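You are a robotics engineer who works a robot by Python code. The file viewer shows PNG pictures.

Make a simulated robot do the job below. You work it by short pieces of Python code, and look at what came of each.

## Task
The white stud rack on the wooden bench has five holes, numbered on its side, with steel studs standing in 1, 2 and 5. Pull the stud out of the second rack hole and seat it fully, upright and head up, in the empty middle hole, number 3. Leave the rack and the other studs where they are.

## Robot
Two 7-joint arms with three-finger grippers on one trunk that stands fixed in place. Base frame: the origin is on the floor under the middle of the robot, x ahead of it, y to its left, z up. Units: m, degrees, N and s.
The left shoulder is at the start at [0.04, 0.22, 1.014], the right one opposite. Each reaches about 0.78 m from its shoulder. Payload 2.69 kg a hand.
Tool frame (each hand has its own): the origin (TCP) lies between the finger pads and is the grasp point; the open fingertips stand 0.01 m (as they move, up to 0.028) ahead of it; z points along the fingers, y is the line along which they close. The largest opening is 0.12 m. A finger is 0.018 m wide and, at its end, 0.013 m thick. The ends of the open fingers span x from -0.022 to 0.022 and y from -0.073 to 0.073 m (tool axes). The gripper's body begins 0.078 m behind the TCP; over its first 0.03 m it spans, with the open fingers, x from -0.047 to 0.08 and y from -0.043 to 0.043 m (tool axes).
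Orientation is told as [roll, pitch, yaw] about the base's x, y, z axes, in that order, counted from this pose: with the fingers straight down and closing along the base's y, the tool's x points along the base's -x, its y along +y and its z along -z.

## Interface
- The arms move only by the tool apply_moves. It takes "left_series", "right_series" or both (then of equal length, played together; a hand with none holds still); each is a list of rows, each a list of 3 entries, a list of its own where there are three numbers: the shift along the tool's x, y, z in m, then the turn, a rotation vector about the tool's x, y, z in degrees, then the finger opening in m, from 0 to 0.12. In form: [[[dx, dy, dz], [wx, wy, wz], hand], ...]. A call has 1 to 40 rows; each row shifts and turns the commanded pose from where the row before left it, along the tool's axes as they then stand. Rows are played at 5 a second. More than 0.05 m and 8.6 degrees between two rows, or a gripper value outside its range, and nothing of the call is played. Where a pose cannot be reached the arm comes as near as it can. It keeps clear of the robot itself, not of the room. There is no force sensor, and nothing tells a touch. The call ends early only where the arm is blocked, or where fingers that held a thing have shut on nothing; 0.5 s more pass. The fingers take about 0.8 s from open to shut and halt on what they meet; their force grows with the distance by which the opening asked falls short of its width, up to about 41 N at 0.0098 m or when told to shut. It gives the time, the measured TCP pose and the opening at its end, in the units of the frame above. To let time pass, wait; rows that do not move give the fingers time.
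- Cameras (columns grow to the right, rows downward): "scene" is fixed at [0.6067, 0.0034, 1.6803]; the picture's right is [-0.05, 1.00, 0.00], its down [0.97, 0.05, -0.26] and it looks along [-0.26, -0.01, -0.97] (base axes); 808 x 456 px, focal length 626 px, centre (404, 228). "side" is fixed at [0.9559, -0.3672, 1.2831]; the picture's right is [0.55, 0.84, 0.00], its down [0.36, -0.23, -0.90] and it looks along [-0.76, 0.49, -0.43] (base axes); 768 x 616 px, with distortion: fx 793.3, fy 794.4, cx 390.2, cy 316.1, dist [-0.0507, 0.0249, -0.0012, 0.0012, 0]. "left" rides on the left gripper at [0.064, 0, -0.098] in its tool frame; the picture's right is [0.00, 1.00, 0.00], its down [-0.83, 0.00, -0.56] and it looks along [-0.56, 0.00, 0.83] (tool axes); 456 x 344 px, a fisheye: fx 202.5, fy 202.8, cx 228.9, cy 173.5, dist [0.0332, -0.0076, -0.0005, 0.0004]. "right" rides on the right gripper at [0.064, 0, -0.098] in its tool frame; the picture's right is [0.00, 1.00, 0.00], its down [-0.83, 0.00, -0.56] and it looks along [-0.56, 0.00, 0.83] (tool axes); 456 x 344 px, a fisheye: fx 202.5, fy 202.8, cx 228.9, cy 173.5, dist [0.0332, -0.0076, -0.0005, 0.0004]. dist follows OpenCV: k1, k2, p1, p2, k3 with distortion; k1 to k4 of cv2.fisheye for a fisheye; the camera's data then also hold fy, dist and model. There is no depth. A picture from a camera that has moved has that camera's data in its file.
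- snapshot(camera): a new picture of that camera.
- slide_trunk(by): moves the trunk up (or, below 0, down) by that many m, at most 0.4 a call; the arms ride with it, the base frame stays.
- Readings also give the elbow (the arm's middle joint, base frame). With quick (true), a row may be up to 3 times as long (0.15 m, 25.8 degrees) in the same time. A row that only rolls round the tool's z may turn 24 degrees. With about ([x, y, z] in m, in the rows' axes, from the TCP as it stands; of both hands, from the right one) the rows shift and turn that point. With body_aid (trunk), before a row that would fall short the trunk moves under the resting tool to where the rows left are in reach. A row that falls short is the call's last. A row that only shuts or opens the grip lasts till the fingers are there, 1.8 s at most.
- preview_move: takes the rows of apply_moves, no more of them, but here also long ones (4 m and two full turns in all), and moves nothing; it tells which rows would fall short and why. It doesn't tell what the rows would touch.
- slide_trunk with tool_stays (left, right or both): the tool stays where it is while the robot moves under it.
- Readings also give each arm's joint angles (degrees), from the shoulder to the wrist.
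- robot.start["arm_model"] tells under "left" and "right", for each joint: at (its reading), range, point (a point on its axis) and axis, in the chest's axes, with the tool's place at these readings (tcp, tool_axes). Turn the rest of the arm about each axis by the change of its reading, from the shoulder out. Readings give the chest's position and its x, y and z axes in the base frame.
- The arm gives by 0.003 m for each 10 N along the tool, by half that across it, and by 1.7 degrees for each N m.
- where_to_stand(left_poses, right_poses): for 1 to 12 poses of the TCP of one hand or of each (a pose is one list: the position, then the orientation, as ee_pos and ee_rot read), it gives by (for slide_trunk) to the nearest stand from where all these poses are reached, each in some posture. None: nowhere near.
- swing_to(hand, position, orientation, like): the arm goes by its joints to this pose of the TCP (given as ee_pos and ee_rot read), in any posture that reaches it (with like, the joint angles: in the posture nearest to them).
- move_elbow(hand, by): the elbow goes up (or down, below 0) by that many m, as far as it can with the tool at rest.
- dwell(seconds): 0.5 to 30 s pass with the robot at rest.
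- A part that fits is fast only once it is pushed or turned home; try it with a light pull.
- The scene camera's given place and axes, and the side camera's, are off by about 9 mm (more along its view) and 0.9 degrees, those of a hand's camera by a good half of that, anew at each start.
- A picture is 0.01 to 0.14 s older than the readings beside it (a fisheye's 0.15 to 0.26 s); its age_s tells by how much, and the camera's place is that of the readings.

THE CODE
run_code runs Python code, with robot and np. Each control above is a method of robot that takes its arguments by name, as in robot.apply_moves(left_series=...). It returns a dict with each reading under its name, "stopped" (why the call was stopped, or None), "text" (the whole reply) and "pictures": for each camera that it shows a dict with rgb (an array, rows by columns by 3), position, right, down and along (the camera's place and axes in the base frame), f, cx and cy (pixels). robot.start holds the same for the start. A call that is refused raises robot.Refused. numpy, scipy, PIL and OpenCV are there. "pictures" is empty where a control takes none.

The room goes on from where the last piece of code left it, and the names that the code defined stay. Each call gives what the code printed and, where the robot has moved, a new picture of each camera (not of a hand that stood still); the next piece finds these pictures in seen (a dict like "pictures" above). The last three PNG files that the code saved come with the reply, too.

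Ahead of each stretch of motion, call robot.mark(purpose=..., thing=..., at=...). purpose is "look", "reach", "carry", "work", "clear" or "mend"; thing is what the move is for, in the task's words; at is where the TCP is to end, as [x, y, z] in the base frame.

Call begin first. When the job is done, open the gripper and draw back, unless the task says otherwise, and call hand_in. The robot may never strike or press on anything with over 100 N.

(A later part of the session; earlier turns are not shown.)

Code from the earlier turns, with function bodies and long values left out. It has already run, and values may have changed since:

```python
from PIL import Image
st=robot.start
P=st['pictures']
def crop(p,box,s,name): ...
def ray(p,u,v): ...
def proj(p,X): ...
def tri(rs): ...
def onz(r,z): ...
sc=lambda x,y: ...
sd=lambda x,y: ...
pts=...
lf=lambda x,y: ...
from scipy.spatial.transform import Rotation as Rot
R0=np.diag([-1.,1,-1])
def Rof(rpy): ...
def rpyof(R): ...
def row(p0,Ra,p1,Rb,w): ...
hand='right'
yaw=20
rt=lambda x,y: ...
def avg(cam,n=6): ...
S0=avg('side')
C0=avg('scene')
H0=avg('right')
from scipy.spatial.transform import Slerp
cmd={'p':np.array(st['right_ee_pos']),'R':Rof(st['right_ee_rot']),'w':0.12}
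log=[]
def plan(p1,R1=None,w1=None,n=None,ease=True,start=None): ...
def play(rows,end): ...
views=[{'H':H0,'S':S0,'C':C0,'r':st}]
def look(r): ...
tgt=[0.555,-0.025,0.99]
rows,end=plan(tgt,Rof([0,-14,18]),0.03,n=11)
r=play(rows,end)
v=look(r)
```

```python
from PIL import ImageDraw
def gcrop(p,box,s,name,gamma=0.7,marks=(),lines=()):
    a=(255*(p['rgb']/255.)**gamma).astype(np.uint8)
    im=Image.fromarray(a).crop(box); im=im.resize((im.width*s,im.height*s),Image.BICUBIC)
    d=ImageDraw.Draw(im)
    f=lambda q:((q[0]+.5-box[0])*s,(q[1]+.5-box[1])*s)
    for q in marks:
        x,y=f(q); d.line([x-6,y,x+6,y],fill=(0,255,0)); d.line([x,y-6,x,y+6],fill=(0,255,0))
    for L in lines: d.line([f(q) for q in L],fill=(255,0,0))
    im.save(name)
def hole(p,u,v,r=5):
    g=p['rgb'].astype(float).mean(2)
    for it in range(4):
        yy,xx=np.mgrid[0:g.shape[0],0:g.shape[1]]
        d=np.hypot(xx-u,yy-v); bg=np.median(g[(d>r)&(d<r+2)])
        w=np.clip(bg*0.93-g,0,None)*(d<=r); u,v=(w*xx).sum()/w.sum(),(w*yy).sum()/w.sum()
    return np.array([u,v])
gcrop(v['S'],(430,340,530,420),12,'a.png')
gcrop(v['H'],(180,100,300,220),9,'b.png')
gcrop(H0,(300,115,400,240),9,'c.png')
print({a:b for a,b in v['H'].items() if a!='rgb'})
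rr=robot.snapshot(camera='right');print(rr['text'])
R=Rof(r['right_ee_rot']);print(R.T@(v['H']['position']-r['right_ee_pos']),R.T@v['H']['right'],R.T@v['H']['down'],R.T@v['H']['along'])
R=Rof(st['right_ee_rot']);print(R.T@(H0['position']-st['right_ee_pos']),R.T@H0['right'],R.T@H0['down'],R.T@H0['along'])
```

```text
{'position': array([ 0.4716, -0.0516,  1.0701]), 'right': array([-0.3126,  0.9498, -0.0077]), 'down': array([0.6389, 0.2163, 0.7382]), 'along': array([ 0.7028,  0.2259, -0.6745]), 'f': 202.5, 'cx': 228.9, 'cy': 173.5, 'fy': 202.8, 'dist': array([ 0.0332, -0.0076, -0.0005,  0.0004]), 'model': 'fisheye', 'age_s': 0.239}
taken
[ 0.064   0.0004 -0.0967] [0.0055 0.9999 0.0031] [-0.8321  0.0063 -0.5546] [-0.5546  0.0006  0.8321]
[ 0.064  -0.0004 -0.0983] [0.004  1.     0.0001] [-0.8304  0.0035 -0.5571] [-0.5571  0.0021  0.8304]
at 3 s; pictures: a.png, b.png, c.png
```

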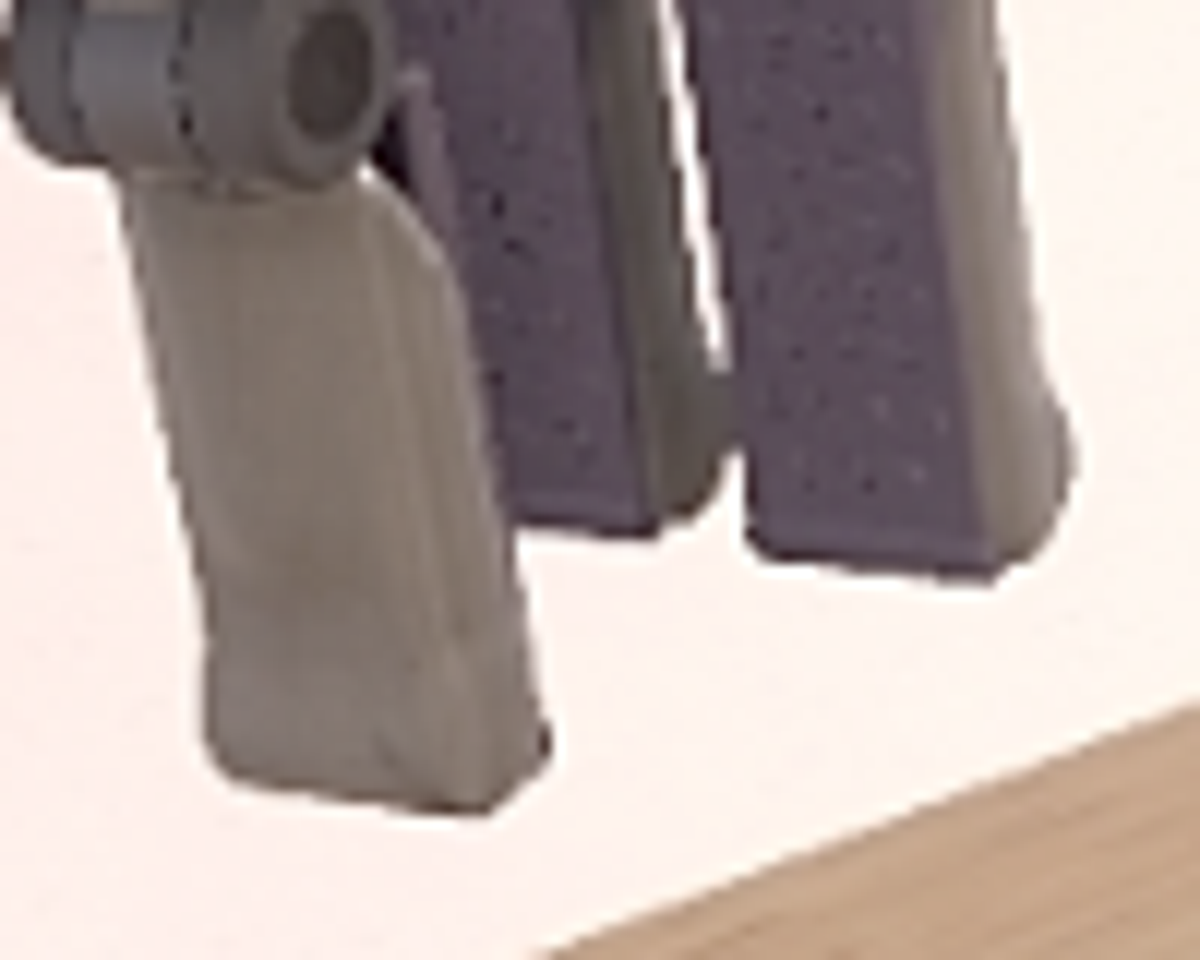

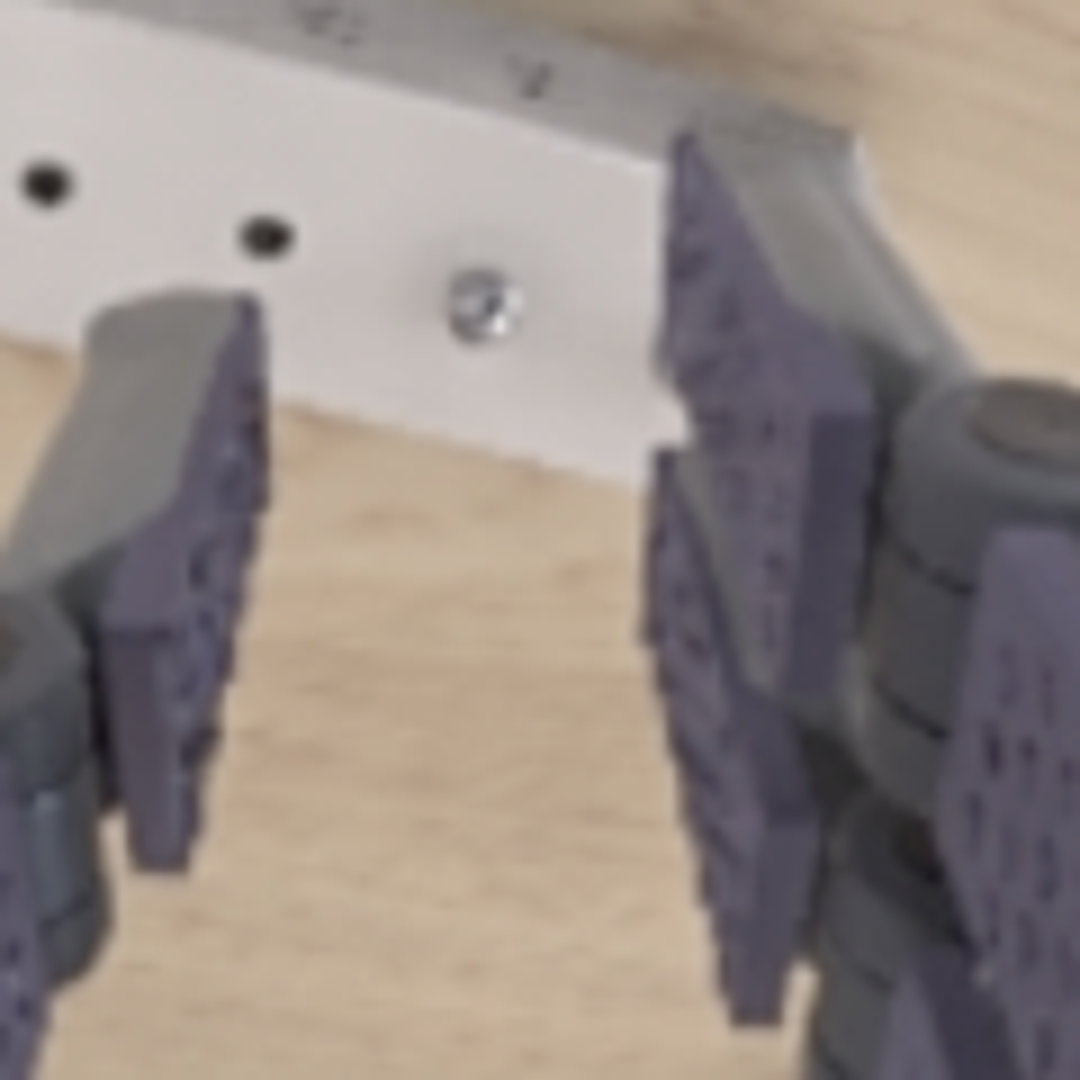

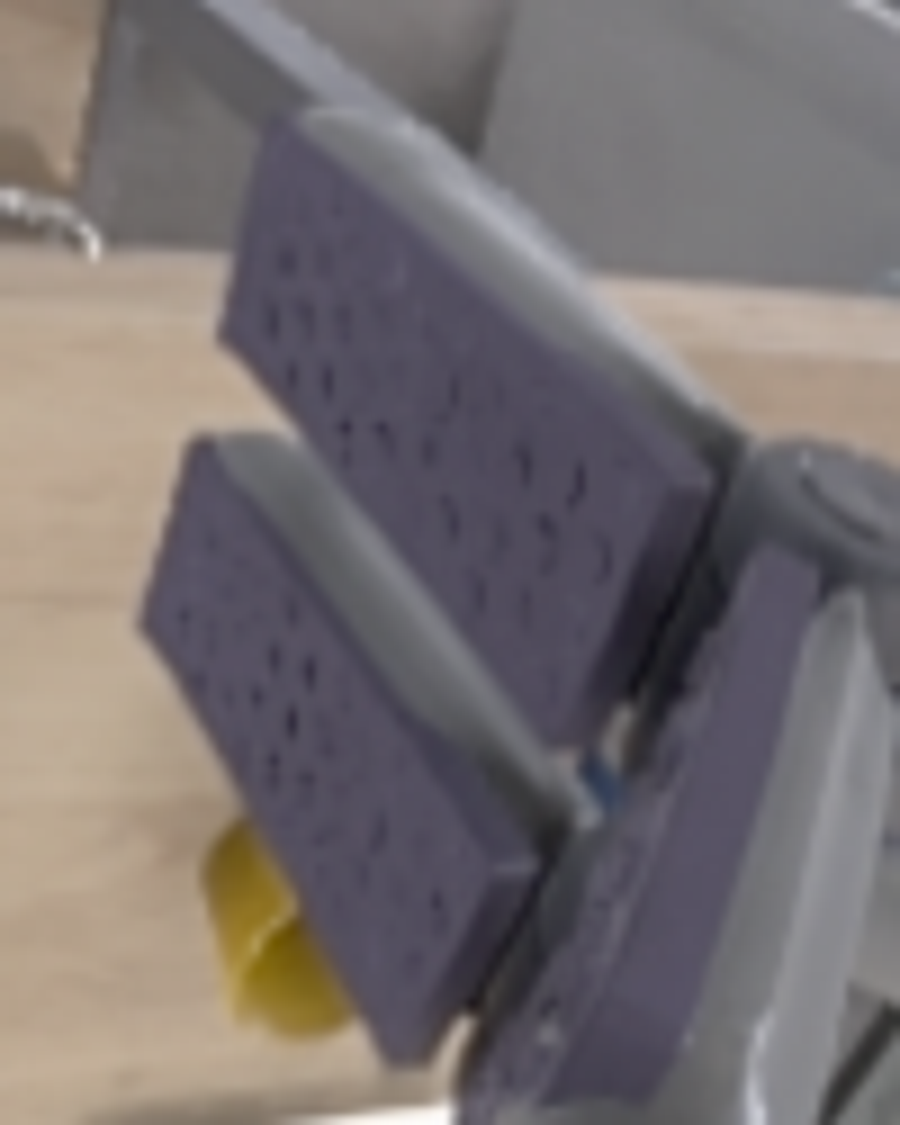

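```python
from scipy.optimize import least_squares
a_=np.arctan2(0.556,0.831)
Rc0=np.array([[0,1,0],[-np.cos(a_),0,-np.sin(a_)],[-np.sin(a_),0,np.cos(a_)]]).T; tc0=np.array([0.064,0,-0.098])
def Rcam(p):
    M=np.array([p['right'],p['down'],p['along']]).T;U,_,V=np.linalg.svd(M);return U@V
def toolfromcam(p):
    R=Rcam(p)@Rc0.T; return p['position']-R@tc0,R
def setcam(p,pos,R):
    q=dict(p);q['position']=pos;q['right'],q['down'],q['along']=R.T;return q
def px(box,s): return lambda x,y:(box[0]+x/s-.5,box[1]+y/s-.5)
obs=[] # (cam, view, kind, data, uv, sigma)
def add(cam,vi,kind,data,uv,s=0.6): obs.append((cam,vi,kind,data,np.array(uv,float),s))
f=px((300,115),9)
for x,q in [(.022,(268,122)),(.004,(220,340)),(-.004,(192,440)),(-.022,(138,625))]: add('H',0,'f',(x,1),f(*q))
f=px((0,0),3)
for x,q in [(.009,(413,440)),(-.009,(427,507))]: add('H',0,'f',(x,-1),f(*q),1)
f=px((180,100),9)
for x,sg,q in [(.022,1,(675,135)),(.004,1,(657,357)),(-.004,1,(652,450)),(-.022,1,(642,637)),(.009,-1,(260,297)),(-.009,-1,(269,508))]: add('H',1,'f',(x,sg),f(*q))
f=px((430,340),12)
for x,sg,q in [(-.022,1,(985,583)),(-.004,1,(747,555)),(.004,1,(645,540)),(-.009,-1,(552,752))]: add('S',1,'f',(x,sg),f(*q))
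f=px((90,0),5)
for x,sg,q in [(-.022,1,(1002,545)),(-.004,1,(948,530)),(.004,1,(932,524)),(.022,1,(886,507)),(-.009,-1,(278,612))]: add('S',0,'f',(x,sg),f(*q),1)
f=px((400,0),5)
for x,sg,q in [(-.022,1,(722,831)),(-.004,1,(657,812)),(.004,1,(630,803)),(.022,1,(566,785))]: add('S',0,'fl',(x,sg),f(*q),2)
for k,i in [('h3',0),('h4',-1)]:
    add('C',0,'h',i,hole(C0,*pts[k][0]),.2); add('S',0,'h',i,hole(S0,*pts[k][1],r=7),.2)
add('H',0,'h',-1,hole(H0,*rt(334,289),r=2.5),.3);add('H',0,'h',0,hole(H0,*rt(444,287),r=2.5),.3)
f=px((128,70),6)
add('H',1,'h',-1,hole(v['H'],*f(343,302)),.2);add('H',1,'h',0,hole(v['H'],*f(490,338),r=4),.2)
add('H',1,'c',(-1,-1),f(114,134));add('H',1,'c',(1,-1),f(99,349))
for k,c in [('c_near_r',(-1,-1)),('c_far_r',(1,-1)),('c_near_l',(-1,1)),('c_far_l',(1,1))]:
    add('C',0,'c',c,pts[k][0]);add('S',0,'c',c,pts[k][1],1)
def meas(vw):
    p1,R1=toolfromcam(vw['H']);p2=np.array(vw['r']['right_ee_pos']);R2=Rof(vw['r']['right_ee_rot'])
    return (p1+p2)/2,Rot.from_matrix([R1,R2]).mean().as_matrix(),vw['r']['right_gripper_width']
for vw in views:
    p1,R1=toolfromcam(vw['H']);print(p1,rpyof(R1),vw['r']['right_ee_pos'],vw['r']['right_ee_rot'])
rv=lambda a:Rot.from_rotvec(a).as_matrix()
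class M:
    def __init__(s,x):
        s.x=x; s.rack=x[18:21]; s.Rr=rv([0,0,x[21]]); s.pitch,s.hw,s.hl,s.zt=x[22:26]
        s.T=[(m[0]+x[26+6*i:29+6*i],rv(x[29+6*i:32+6*i])@m[1],m[2]) for i,m in enumerate(MS)]
    def cam(s,c,i):
        x=s.x
        if c=='H':
            p,R,_=s.T[i];return setcam(views[i]['H'],p+R@(tc0+x[0:3]),R@rv(x[3:6])@Rc0)
        o=6 if c=='S' else 12; p=views[i][c]
        return setcam(p,p['position']+x[o:o+3],rv(x[o+3:o+6])@Rcam(p))
    def pt(s,i,kind,d):
        if kind=='h': return s.rack+s.Rr@[0,d*s.pitch,0]
        if kind=='c': return s.rack+s.Rr@[d[0]*s.hw,d[1]*s.hl,0]
        if kind=='fl': return np.array(st['left_ee_pos'])+Rof(st['left_ee_rot'])@[d[0],d[1]*.06,.01]
        p,R,w=s.T[i]; return p+R@[d[0],d[1]*w/2,.010 if w>.1 else s.zt]
def solve():
    global MS
    MS=[meas(vw) for vw in views]
    x0=np.r_[np.zeros(18),.6,-.035,.89,0,.028,.024,.074,.028,np.zeros(6*len(views))]
    sg=np.r_[[.003]*3,[.006]*3,[.008]*3,[.012]*3,[.008]*3,[.012]*3,[1]*7,.0007,([.0004]*3+[.002]*3)*len(views)]
    def res(x):
        m=M(x);cs={};o=[]
        for c,i,k,d,uv,s in obs:
            if (c,i) not in cs: cs[c,i]=m.cam(c,i)
            o.append((proj(cs[c,i],m.pt(i,k,d))[0]-uv)/s)
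        return np.r_[np.concatenate(o),(x-x0)/sg]
    so=least_squares(res,x0,x_scale=np.minimum(sg,.003),loss='soft_l1',f_scale=2)
    m=M(so.x);cov=np.linalg.inv(so.jac.T@so.jac)
    print('cost',so.cost,'n',len(obs));print('hand',so.x[:6],'side',so.x[6:12],'scene',so.x[12:18]);print('rack',so.x[18:26],'+-',np.sqrt(np.diag(cov))[18:26]);print(so.x[26:].reshape(-1,6))
    e=res(so.x)[:2*len(obs)].reshape(-1,2)
    for o,q in zip(obs,e):
        if np.abs(q).max()>1.8: print(o[:4],q*o[5])
    return m
m=solve()
```

```text
[ 0.3206 -0.1248  1.1596] [-0.0086  0.0318  0.2314] [0.3205, -0.1246, 1.1592] [0.0, 0.1, 0.0]
[ 0.553  -0.0254  0.9902] [ -0.454  -13.7959  18.3277] [0.553, -0.0259, 0.9916] [-0.2, -13.9, 18.0]
cost 29.805196146411348 n 43
hand [-0.0023 -0.002  -0.0018 -0.0015 -0.0039 -0.0014] side [ 0.0064 -0.0002 -0.0075  0.0015  0.0006 -0.0027] scene [-0.0023  0.001  -0.0115  0.0004  0.0035  0.0097]
rack [ 0.6004 -0.0357  0.8884  0.0054  0.0277  0.024   0.0734  0.0279] +- [0.0006 0.0006 0.0008 0.0051 0.0002 0.0003 0.0004 0.0005]
[[ 0.0002  0.0003 -0.0001  0.0019 -0.0036  0.0016]
 [-0.0002 -0.0002  0.0001 -0.0028  0.0021 -0.0019]]
('H', 1, 'f', (0.009, -1)) [1.3472 0.1368]
('H', 1, 'f', (-0.009, -1)) [ 1.4547 -0.153 ]
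at 3 s; pictures: none, as the robot has not moved
```

```python
import time
t0=time.time()
for z in [0.7,0.85,0.95,1.015,1.07,1.15,1.25,1.35]:
    lo,hi=0.6,0.95;by=None
    for it in range(8):
        x=(lo+hi)/2
        w=robot.where_to_stand(right_poses=[[x,-0.22,z,0,-89.,0]])
        if w['by'] is None: hi=x
        else: lo=x;by=w['by']
    print(z,round(lo,4),by,round(time.time()-t0))
    if time.time()-t0>80:break
```

```text
0.7 0.8666 -0.3 0
0.85 0.8447 -0.3 1
0.95 0.8174 -0.2 1
1.015 0.8064 -0.1 2
1.07 0.7914 0.0 2
1.15 0.775 0.0 3
1.25 0.7381 0.0 3
1.35 0.6725 0.0 4
at 3 s; pictures: scene, side
```

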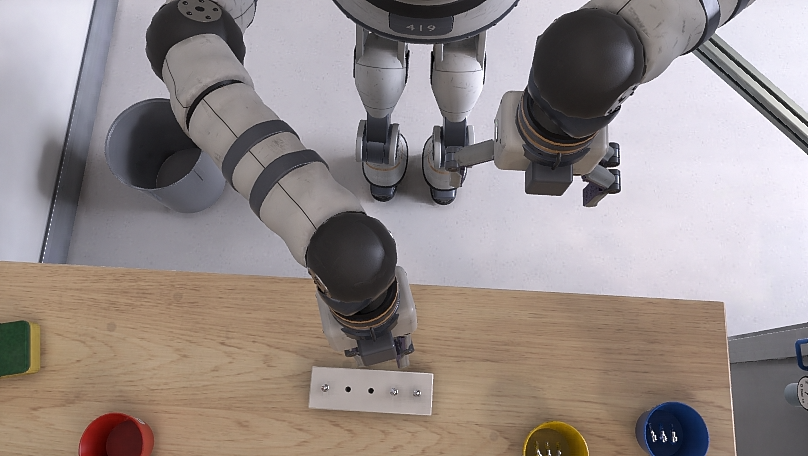

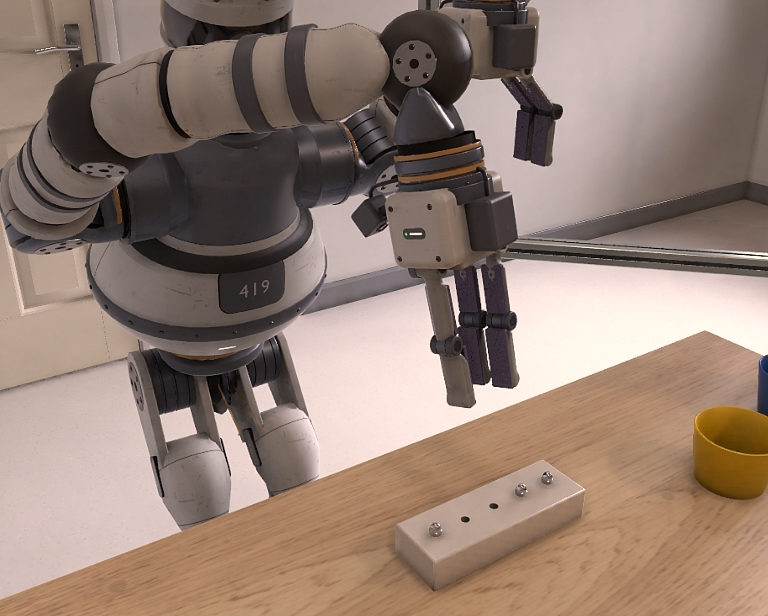

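```python
def onplane(r,p,R,ax,val):
    o,d=r;o=R.T@(o-p);d=R.T@d;return o+d*(val-o[ax])/d[ax]
cS=m.cam('S',0);pl=np.array(st['left_ee_pos']);Rl=Rof(st['left_ee_rot'])
f=px((400,0),5)
for n_,q,xv in [('pivot',(638,357),-.0245),('knuckle',(792,557),-.0245),('tip',(722,831),-.022)]: print(n_,onplane(ray(cS,*f(*q)),pl,Rl,0,xv))
gcrop(v['S'],(415,250,535,415),7,'a.png')
s2=m.pt(0,'h',1);print(s2)
th=np.linspace(0,2*np.pi,40)
circ=lambda c,r:np.array(c)+np.c_[r*np.cos(th),r*np.sin(th),0*th]
s1=m.pt(0,'h',2)
gcrop(S0,(484,466,560,516),16,'b.png',1,marks=proj(cS,[s2+[0,0,z] for z in (0,.004,.008)]),lines=[proj(cS,circ(s2,.005)),proj(cS,circ(m.rack,.0035))])
cH=m.cam('H',1)
gcrop(v['H'],(200,115,250,148),24,'c.png',1,marks=proj(cH,[s2+[0,0,z] for z in (0,.004,.008)]),lines=[proj(cH,circ(s2,.005)),proj(cH,circ(m.rack,.0035))])
```

```text
pivot [-0.0245  0.027  -0.0816]
knuckle [-0.0245  0.0695 -0.0419]
tip [-0.022   0.0596  0.0099]
[ 0.6003 -0.008   0.8884]
at 3 s; pictures: a.png, b.png, c.png
```

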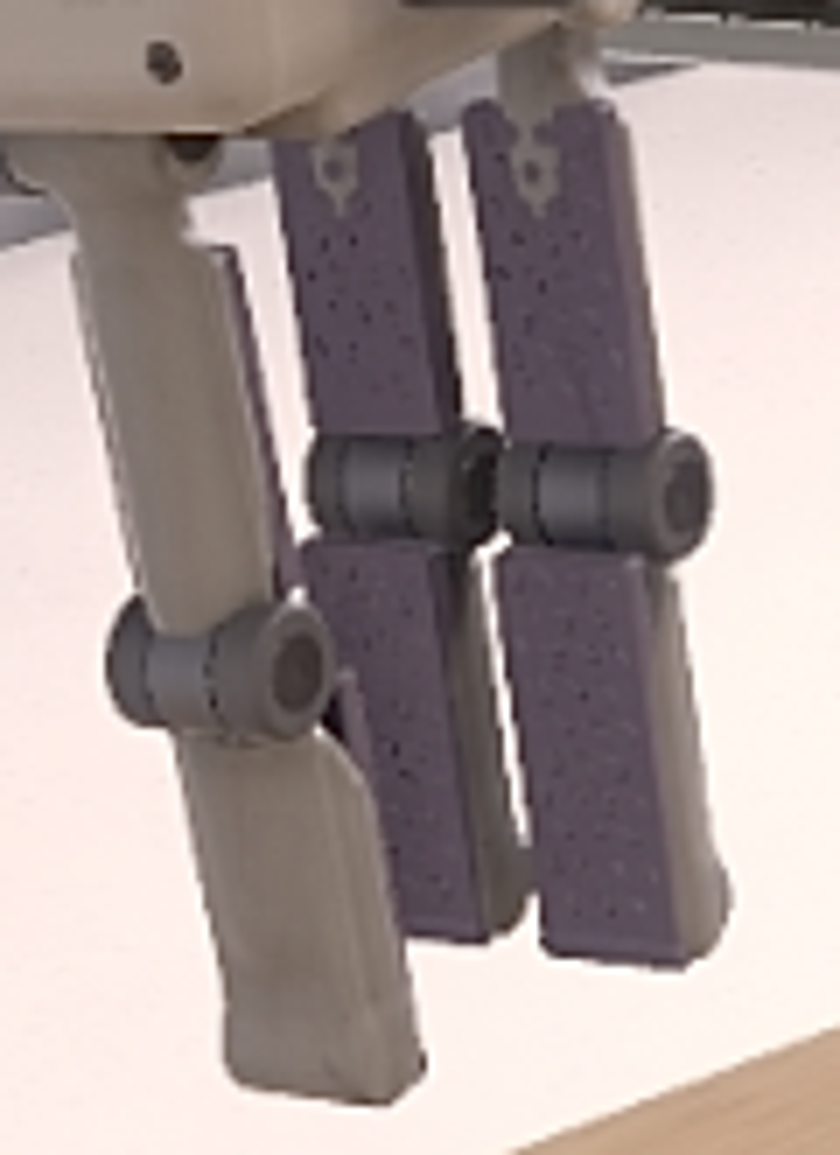

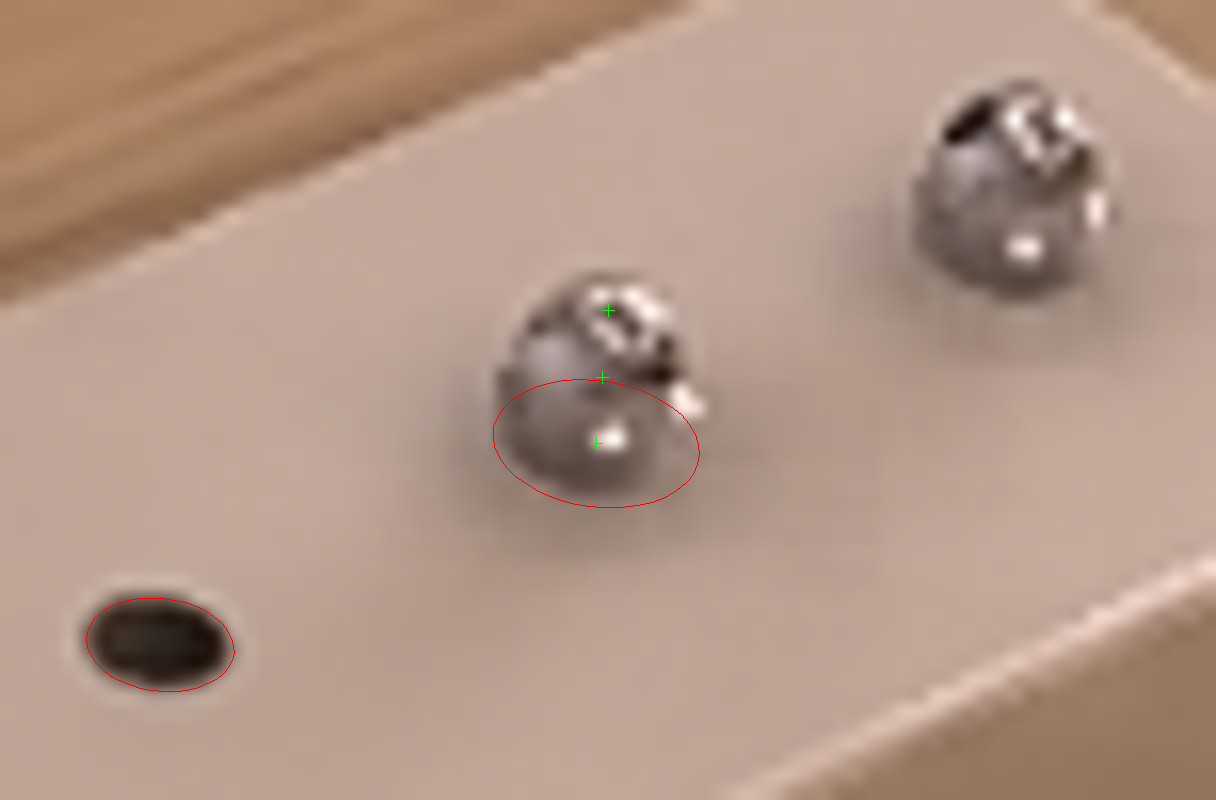

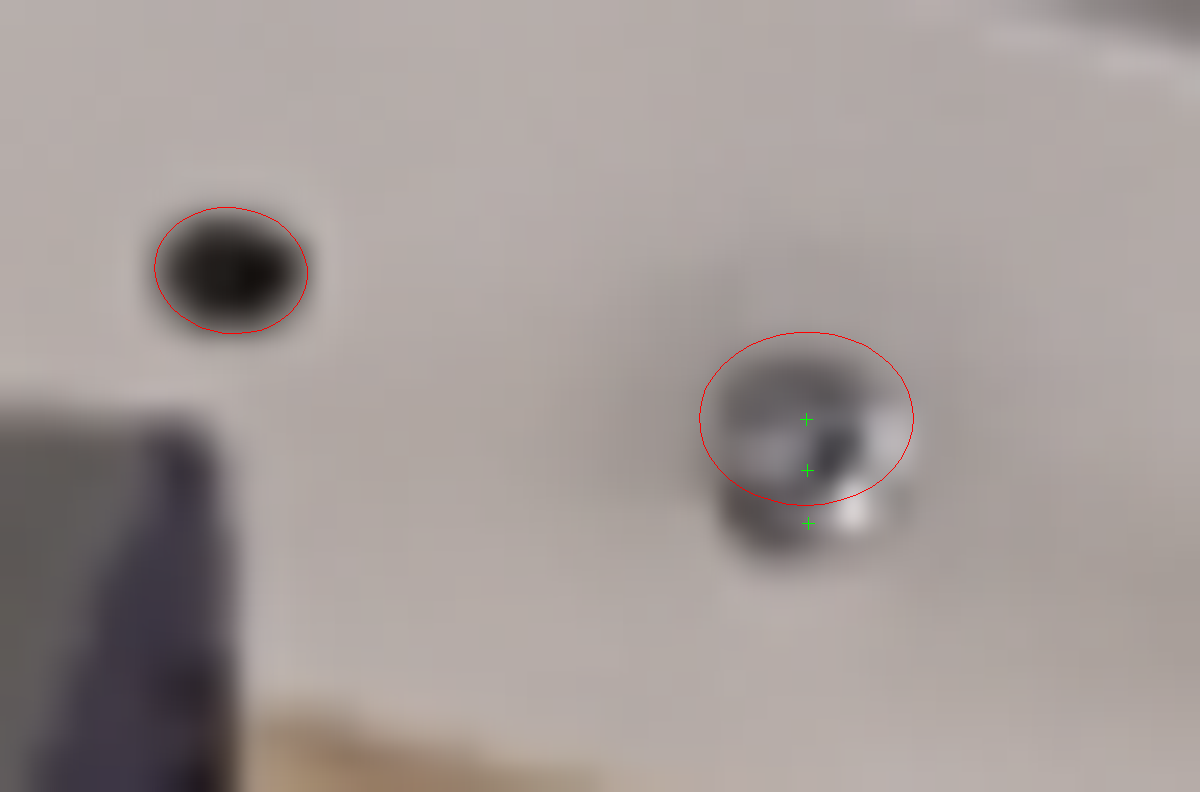

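```python
def drop(w): return 0.058-np.sqrt(0.058**2-(w/2-0.017)**2)
def _pt(s,i,kind,d):
    if kind=='h': return s.rack+s.Rr@[0,d*s.pitch,0]
    if kind=='c': return s.rack+s.Rr@[d[0]*s.hw,d[1]*s.hl,0]
    if kind=='fl': return np.array(st['left_ee_pos'])+Rof(st['left_ee_rot'])@[d[0],d[1]*.06,.01]
    p,R,w=s.T[i]; return p+R@[d[0],d[1]*w/2,.010 if w>.1 else s.zt-drop(w)]
M.pt=_pt
Rg=Rof([0,-15,16]); g=np.array([0.007,0,0.0266])
tgt=s2+[0,0,0.017]-Rg@g
rows,end=plan(tgt,Rg,0.018,n=7)
print(robot.preview_move(right_series=rows)['text'])
robot.mark(purpose='reach',thing='stud in rack hole 2',at=list(map(float,tgt)))
r=play(rows,end);v=look(r)
p1,R1=toolfromcam(v['H']);print(p1,rpyof(R1))
gcrop(v['H'],(100,80,320,210),6,'a.png')
gcrop(v['H'],(190,100,280,190),12,'b.png')
gcrop(v['S'],(470,425,570,515),12,'c.png')
```

```text
every row is in reach
t: 4.6
left_ee_pos: [0.3902, 0.1114, 1.0917]
left_ee_rot: [0.0, -0.1, -0.2]
left_gripper_width: 0.1202
left_joint angles: [169.6, 19.2, 59.8, 77.4, -36.9, -98.8, 47.2]
left_elbow: [0.1982, 0.2937, 1.248]
right_ee_pos: [0.6004, -0.0066, 0.9341]
right_ee_rot: [-0.2, -14.8, 16.2]
right_gripper_width: 0.0175
right_joint angles: [130.0, -9.5, 70.2, 24.9, -66.1, -83.5, 16.8]
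right_elbow: [0.3092, -0.1454, 1.0973]
right joints allow a turn about the tool's z of: [150.0, -190.0]
trunk travel left (down, up): [-0.381, 0.057]
chest position: [0.0214, 0.0006, 1.0222]
chest axes: [[0.9333, 0.0, -0.3591], [0.0, 1.0, 0.0], [0.3591, 0.0, 0.9333]]
cmd [ 0.6002 -0.008   0.9329] [  0. -15.  16.]
[ 0.5997 -0.008   0.9332] [ -0.351  -14.9525  16.5545]
at 5 s; pictures: scene, right, side, a.png, b.png, c.png
```

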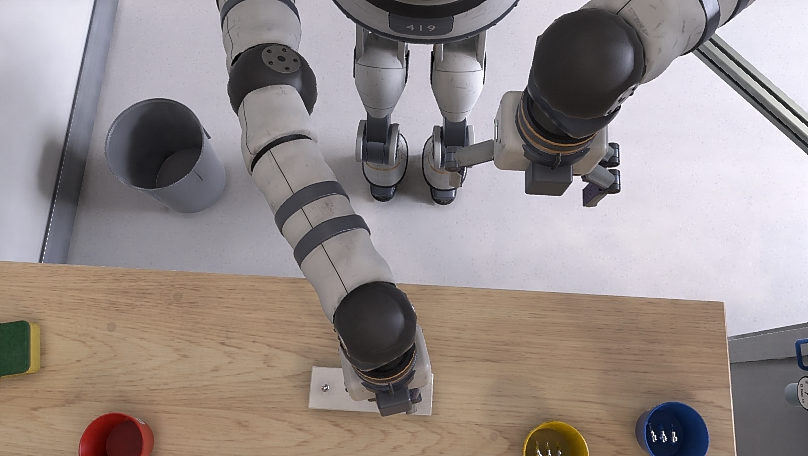

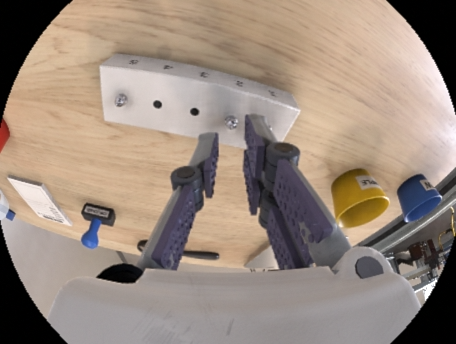

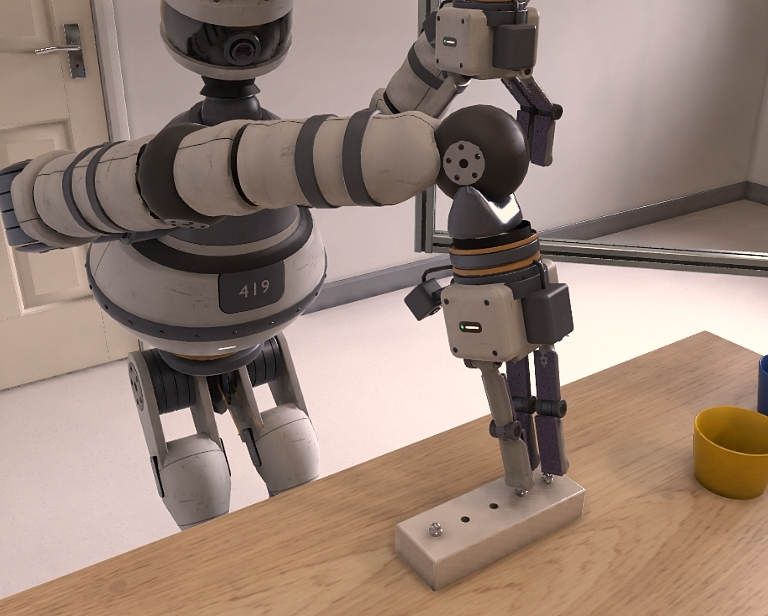

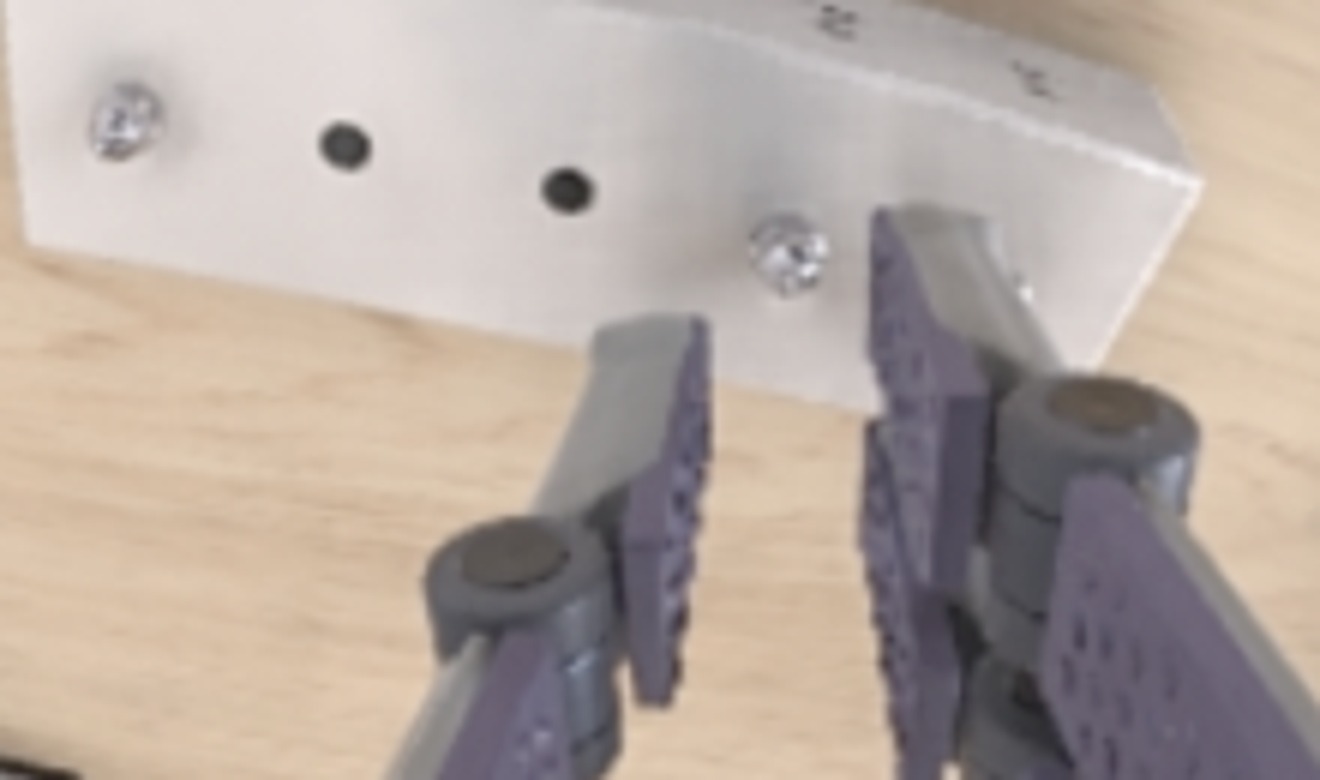

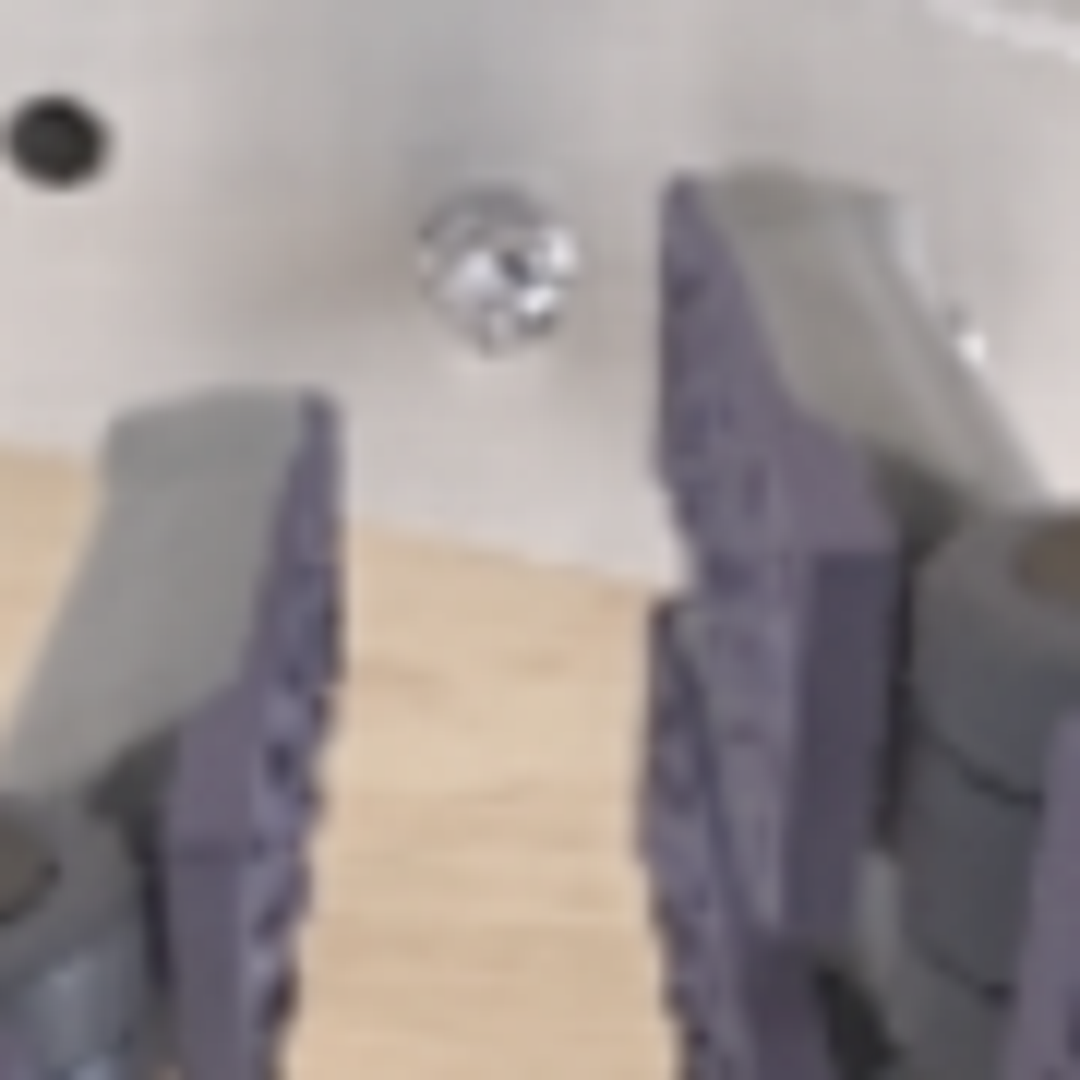

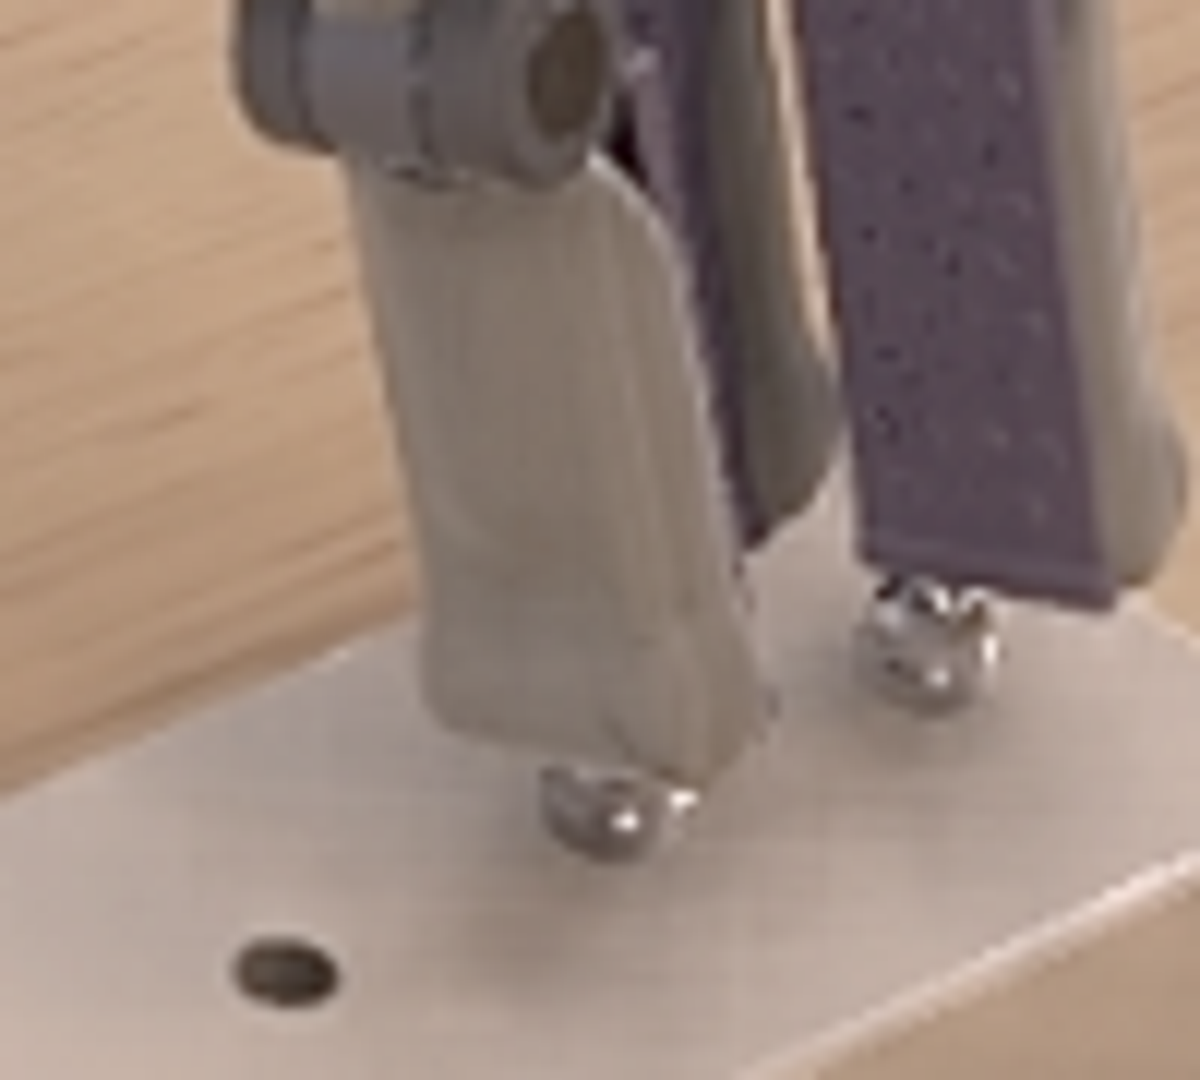

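```python
f=px((190,100),12)
for x,sg,q in [(.022,1,(666,178)),(.004,1,(656,472)),(-.004,1,(648,602)),(-.022,1,(640,852)),(.009,-1,(340,396)),(-.009,-1,(346,678))]: add('H',2,'f',(x,sg),f(*q))
f=px((100,80),6)
add('H',2,'h',-1,hole(v['H'],*f(345,145),r=6),.2);add('H',2,'h',0,hole(v['H'],*f(568,190),r=6),.2)
add('H',2,'c',(1,-1),f(27,243));add('H',2,'c',(-1,1),f(1203,180))
f=px((470,425),12)
for x,sg,q in [(-.022,1,(1107,612)),(-.004,1,(862,572)),(.004,1,(752,552))]: add('S',2,'f',(x,sg),f(*q))
GAP=0.0
def _pt(s,i,kind,d):
    if kind=='h': return s.rack+s.Rr@[0,d*s.pitch,0]
    if kind=='c': return s.rack+s.Rr@[d[0]*s.hw,d[1]*s.hl,0]
    if kind=='fl': return np.array(st['left_ee_pos'])+Rof(st['left_ee_rot'])@[d[0],d[1]*.06,.01]
    p,R,w=s.T[i]; return p+R@[d[0],d[1]*(w+(GAP if w<.1 else 0))/2,.010 if w>.1 else s.zt-drop(w)]
M.pt=_pt
for GAP in (0,0.001,0.0006):
    m=solve();s2=m.pt(0,'h',1);p,R,w=m.T[2]
    print('GAP',GAP,'g-s2',(p+R@g-s2)*1000,'corner z',(m.pt(2,'f',(.022,1))[2]-s2[2])*1000,p,rpyof(R),'\n')
cH=m.cam('H',2);cS=m.cam('S',2)
FP=[(.022,1),(.004,1),(-.004,1),(-.022,1),(.009,-1),(-.009,-1)]
gcrop(v['H'],(185,100,265,160),14,'a.png',1,marks=proj(cH,[s2+[0,0,z] for z in (0,.004,.008)]+[m.pt(2,'f',d) for d in FP]),lines=[proj(cH,circ(s2,.0047)),proj(cH,circ(m.rack,.0034))])
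gcrop(v['S'],(480,445,570,515),13,'b.png',1,marks=proj(cS,[s2+[0,0,z] for z in (0,.004,.008)]+[m.pt(2,'f',d) for d in FP]),lines=[proj(cS,circ(s2,.0047)),proj(cS,circ(m.rack,.0034))])
```

```text
cost 35.97287321131603 n 56
hand [-0.0028 -0.002  -0.0016 -0.0022 -0.0013 -0.0017] side [ 0.0063 -0.0013 -0.0068  0.0015 -0.0003 -0.004 ] scene [-0.0024  0.0012 -0.0102  0.0007  0.0038  0.0099]
rack [ 0.6    -0.0354  0.8876  0.0056  0.0278  0.0241  0.0736  0.028 ] +- [0.0004 0.0004 0.0006 0.0041 0.0002 0.0003 0.0003 0.0004]
[[ 0.0002  0.0002 -0.      0.0018 -0.0038  0.0015]
 [-0.0004 -0.0001 -0.0001 -0.0029  0.0042 -0.0024]
 [ 0.0002  0.      0.0002  0.0001 -0.0005  0.0004]]
('H', 1, 'f', (0.009, -1)) [ 1.084  -0.0964]
('H', 1, 'f', (-0.009, -1)) [ 1.1943 -0.2964]
GAP 0 g-s2 [ 0.5283  0.2143 18.7583] corner z 14.051915363502921 [ 0.6003 -0.0073  0.9339] [ -0.2767 -14.9045  16.4018] 

cost 33.70954454309738 n 56
hand [-0.0028 -0.0018 -0.0017 -0.0025 -0.0007 -0.0011] side [ 0.0063 -0.0024 -0.0061  0.0018 -0.0013 -0.0051] scene [-0.0024  0.0013 -0.009   0.0008  0.0037  0.0094]
rack [ 0.6    -0.0352  0.8872  0.005   0.0279  0.0241  0.0738  0.0284] +- [0.0004 0.0004 0.0006 0.0041 0.0002 0.0003 0.0003 0.0004]
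[[ 0.0002  0.0001 -0.      0.0018 -0.0038  0.0015]
 [-0.0005 -0.0001 -0.     -0.0031  0.004  -0.0023]
 [ 0.0003  0.      0.0001  0.0002 -0.0005  0.0005]]
GAP 0.001 g-s2 [ 0.513   0.0307 19.054 ] corner z 14.007084736918806 [ 0.6003 -0.0073  0.9338] [ -0.2754 -14.9082  16.4077] 

cost 32.8997106349706 n 56
hand [-0.0028 -0.0019 -0.0016 -0.0023 -0.001  -0.0014] side [ 0.0063 -0.0019 -0.0064  0.0017 -0.0009 -0.0046] scene [-0.0024  0.0013 -0.0095  0.0007  0.0038  0.0096]
rack [ 0.6    -0.0353  0.8874  0.0053  0.0278  0.0241  0.0737  0.0282] +- [0.0004 0.0004 0.0006 0.0041 0.0002 0.0003 0.0003 0.0004]
[[ 0.0002  0.0001 -0.      0.0018 -0.0038  0.0015]
 [-0.0005 -0.0001 -0.0001 -0.0031  0.0041 -0.0023]
 [ 0.0002  0.      0.0001  0.0001 -0.0005  0.0005]]
GAP 0.0006 g-s2 [ 0.5209  0.0956 18.9303] corner z 14.028073964689636 [ 0.6003 -0.0073  0.9338] [ -0.2762 -14.9064  16.4052]
at 5 s; pictures: a.png, b.png
```

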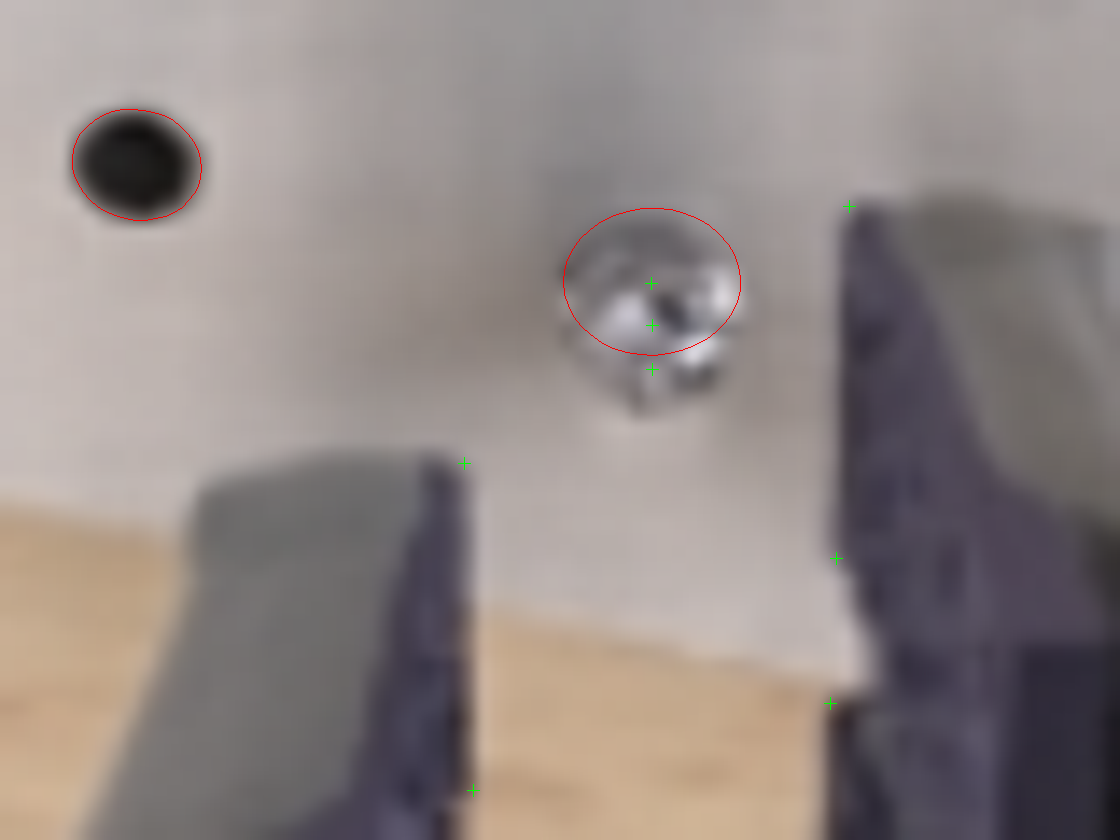

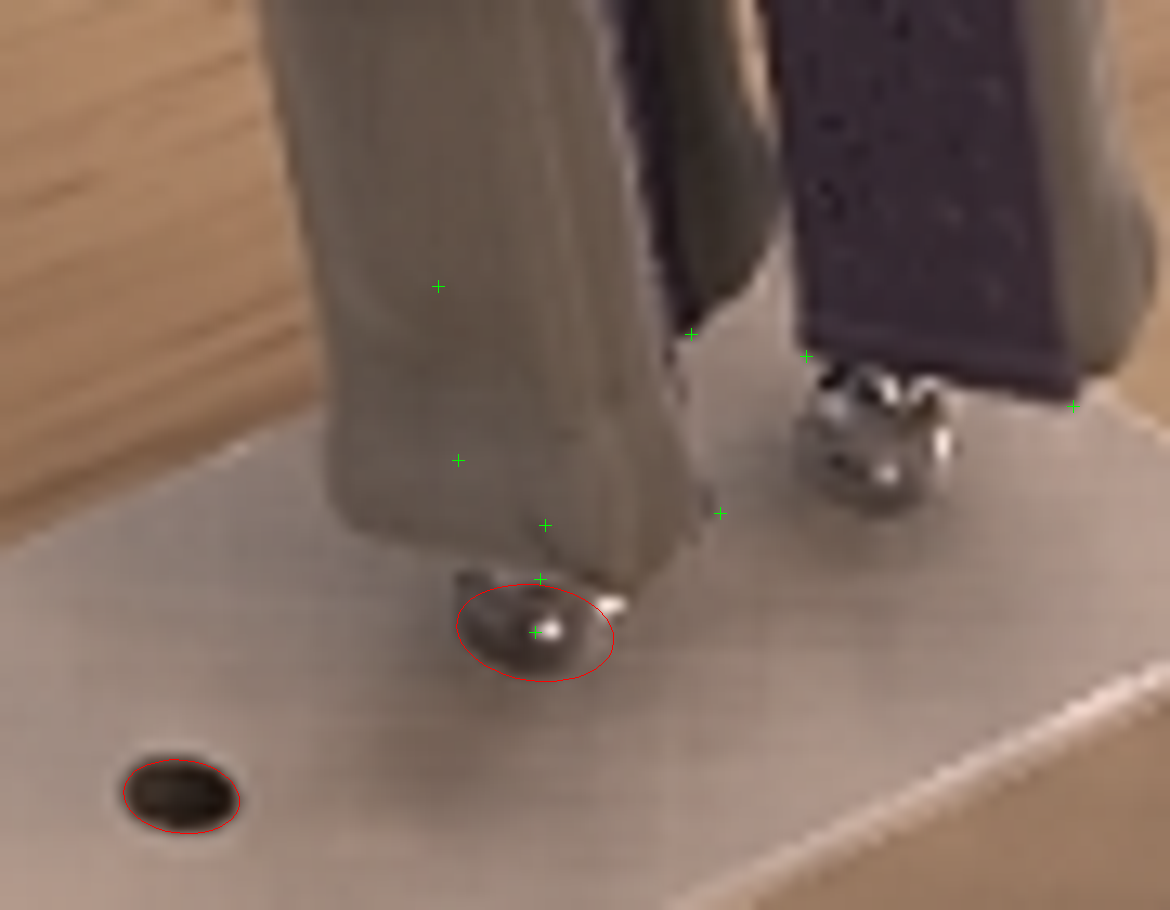

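```python
tgt=cmd['p']+[-0.0004,-0.0002,-0.0140]
rows,end=plan(tgt,Rg,0.0135,n=4)
for q in rows:q[2]=0.0135
rows.append([[0,0,0],[0,0,0],0.0135])
robot.mark(purpose='reach',thing='stud in rack hole 2',at=list(map(float,tgt)))
r=play(rows,end);v=look(r)
def addholes(i,which=(-1,0)):
    vw=views[i];p,R,w=meas(vw);c=setcam(vw['H'],p+R@(tc0+m.x[0:3]),R@rv(m.x[3:6])@Rc0)
    for k in which:
        u=proj(c,m.pt(0,'h',k))[0];h=hole(vw['H'],*u,r=6.5);print('hole',k,u,h);add('H',i,'h',k,h,.2)
addholes(3)
m=solve();s2=m.pt(0,'h',1);p,R,w=m.T[3]
print('g-s2',(p+R@g-s2)*1000,'corner z',(m.pt(3,'f',(.022,1))[2]-s2[2])*1000,p,rpyof(R),'stud in tool',R.T@(s2+[0,0,.005]-p))
cH=m.cam('H',3);cS=m.cam('S',3)
gcrop(v['H'],(185,100,265,160),14,'a.png',1,marks=proj(cH,[s2+[0,0,z] for z in (0,.004,.008)]+[m.pt(3,'f',d) for d in FP]),lines=[proj(cH,circ(s2,.0047)),proj(cH,circ(m.rack,.0034))])
gcrop(v['S'],(480,450,570,520),13,'b.png',0.8,marks=proj(cS,[s2+[0,0,z] for z in (0,.004,.008)]+[m.pt(3,'f',d) for d in FP]),lines=[proj(cS,circ(s2,.0047)),proj(cS,circ(m.rack,.0034))])
```

```text
t: 5.7
left_ee_pos: [0.3901, 0.1114, 1.0918]
left_ee_rot: [-0.1, -0.1, -0.2]
left_gripper_width: 0.1202
left_joint angles: [169.6, 19.2, 59.8, 77.4, -36.9, -98.8, 47.2]
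left_elbow: [0.1982, 0.2937, 1.248]
right_ee_pos: [0.5991, -0.0078, 0.9209]
right_ee_rot: [0.3, -15.1, 16.1]
right_gripper_width: 0.0136
right_joint angles: [129.6, -7.0, 69.5, 30.5, -66.2, -80.6, 19.4]
right_elbow: [0.3155, -0.1581, 1.0929]
right joints allow a turn about the tool's z of: [150.0, -190.0]
trunk travel left (down, up): [-0.381, 0.057]
chest position: [0.0214, 0.0005, 1.0222]
chest axes: [[0.9333, 0.0, -0.359], [0.0, 1.0, 0.0], [0.359, 0.0, 0.9333]]
cmd [ 0.5998 -0.0082  0.9189] [  0. -15.  16.]
hole -1 [151.8795 114.4249] [153.2108 113.0196]
hole 0 [191.7869 121.9951] [193.021  120.7299]
cost 35.26499524408793 n 58
hand [-0.003  -0.002  -0.0018 -0.0034  0.0006 -0.0017] side [ 0.0063 -0.002  -0.0064  0.0016 -0.0008 -0.0047] scene [-0.0025  0.0014 -0.0094  0.0009  0.004   0.0091]
rack [ 0.5997 -0.035   0.887   0.0048  0.0278  0.0241  0.0738  0.0283] +- [0.0004 0.0003 0.0006 0.0039 0.0001 0.0003 0.0003 0.0004]
[[ 0.0002  0.0001 -0.      0.0017 -0.004   0.0013]
 [-0.0006  0.     -0.0001 -0.0024  0.0051 -0.0022]
 [-0.      0.0002 -0.0001  0.0006 -0.0002  0.0002]
 [ 0.0004 -0.0003  0.0004 -0.0007 -0.0003  0.0005]]
g-s2 [ 1.1274 -0.7312  6.2708] corner z 1.6033182858155026 [ 0.6006 -0.0081  0.9207] [  0.1774 -15.101   16.3032] stud in tool [0.0082 0.001  0.0276]
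at 6 s; pictures: scene, right, side, a.png, b.png
```

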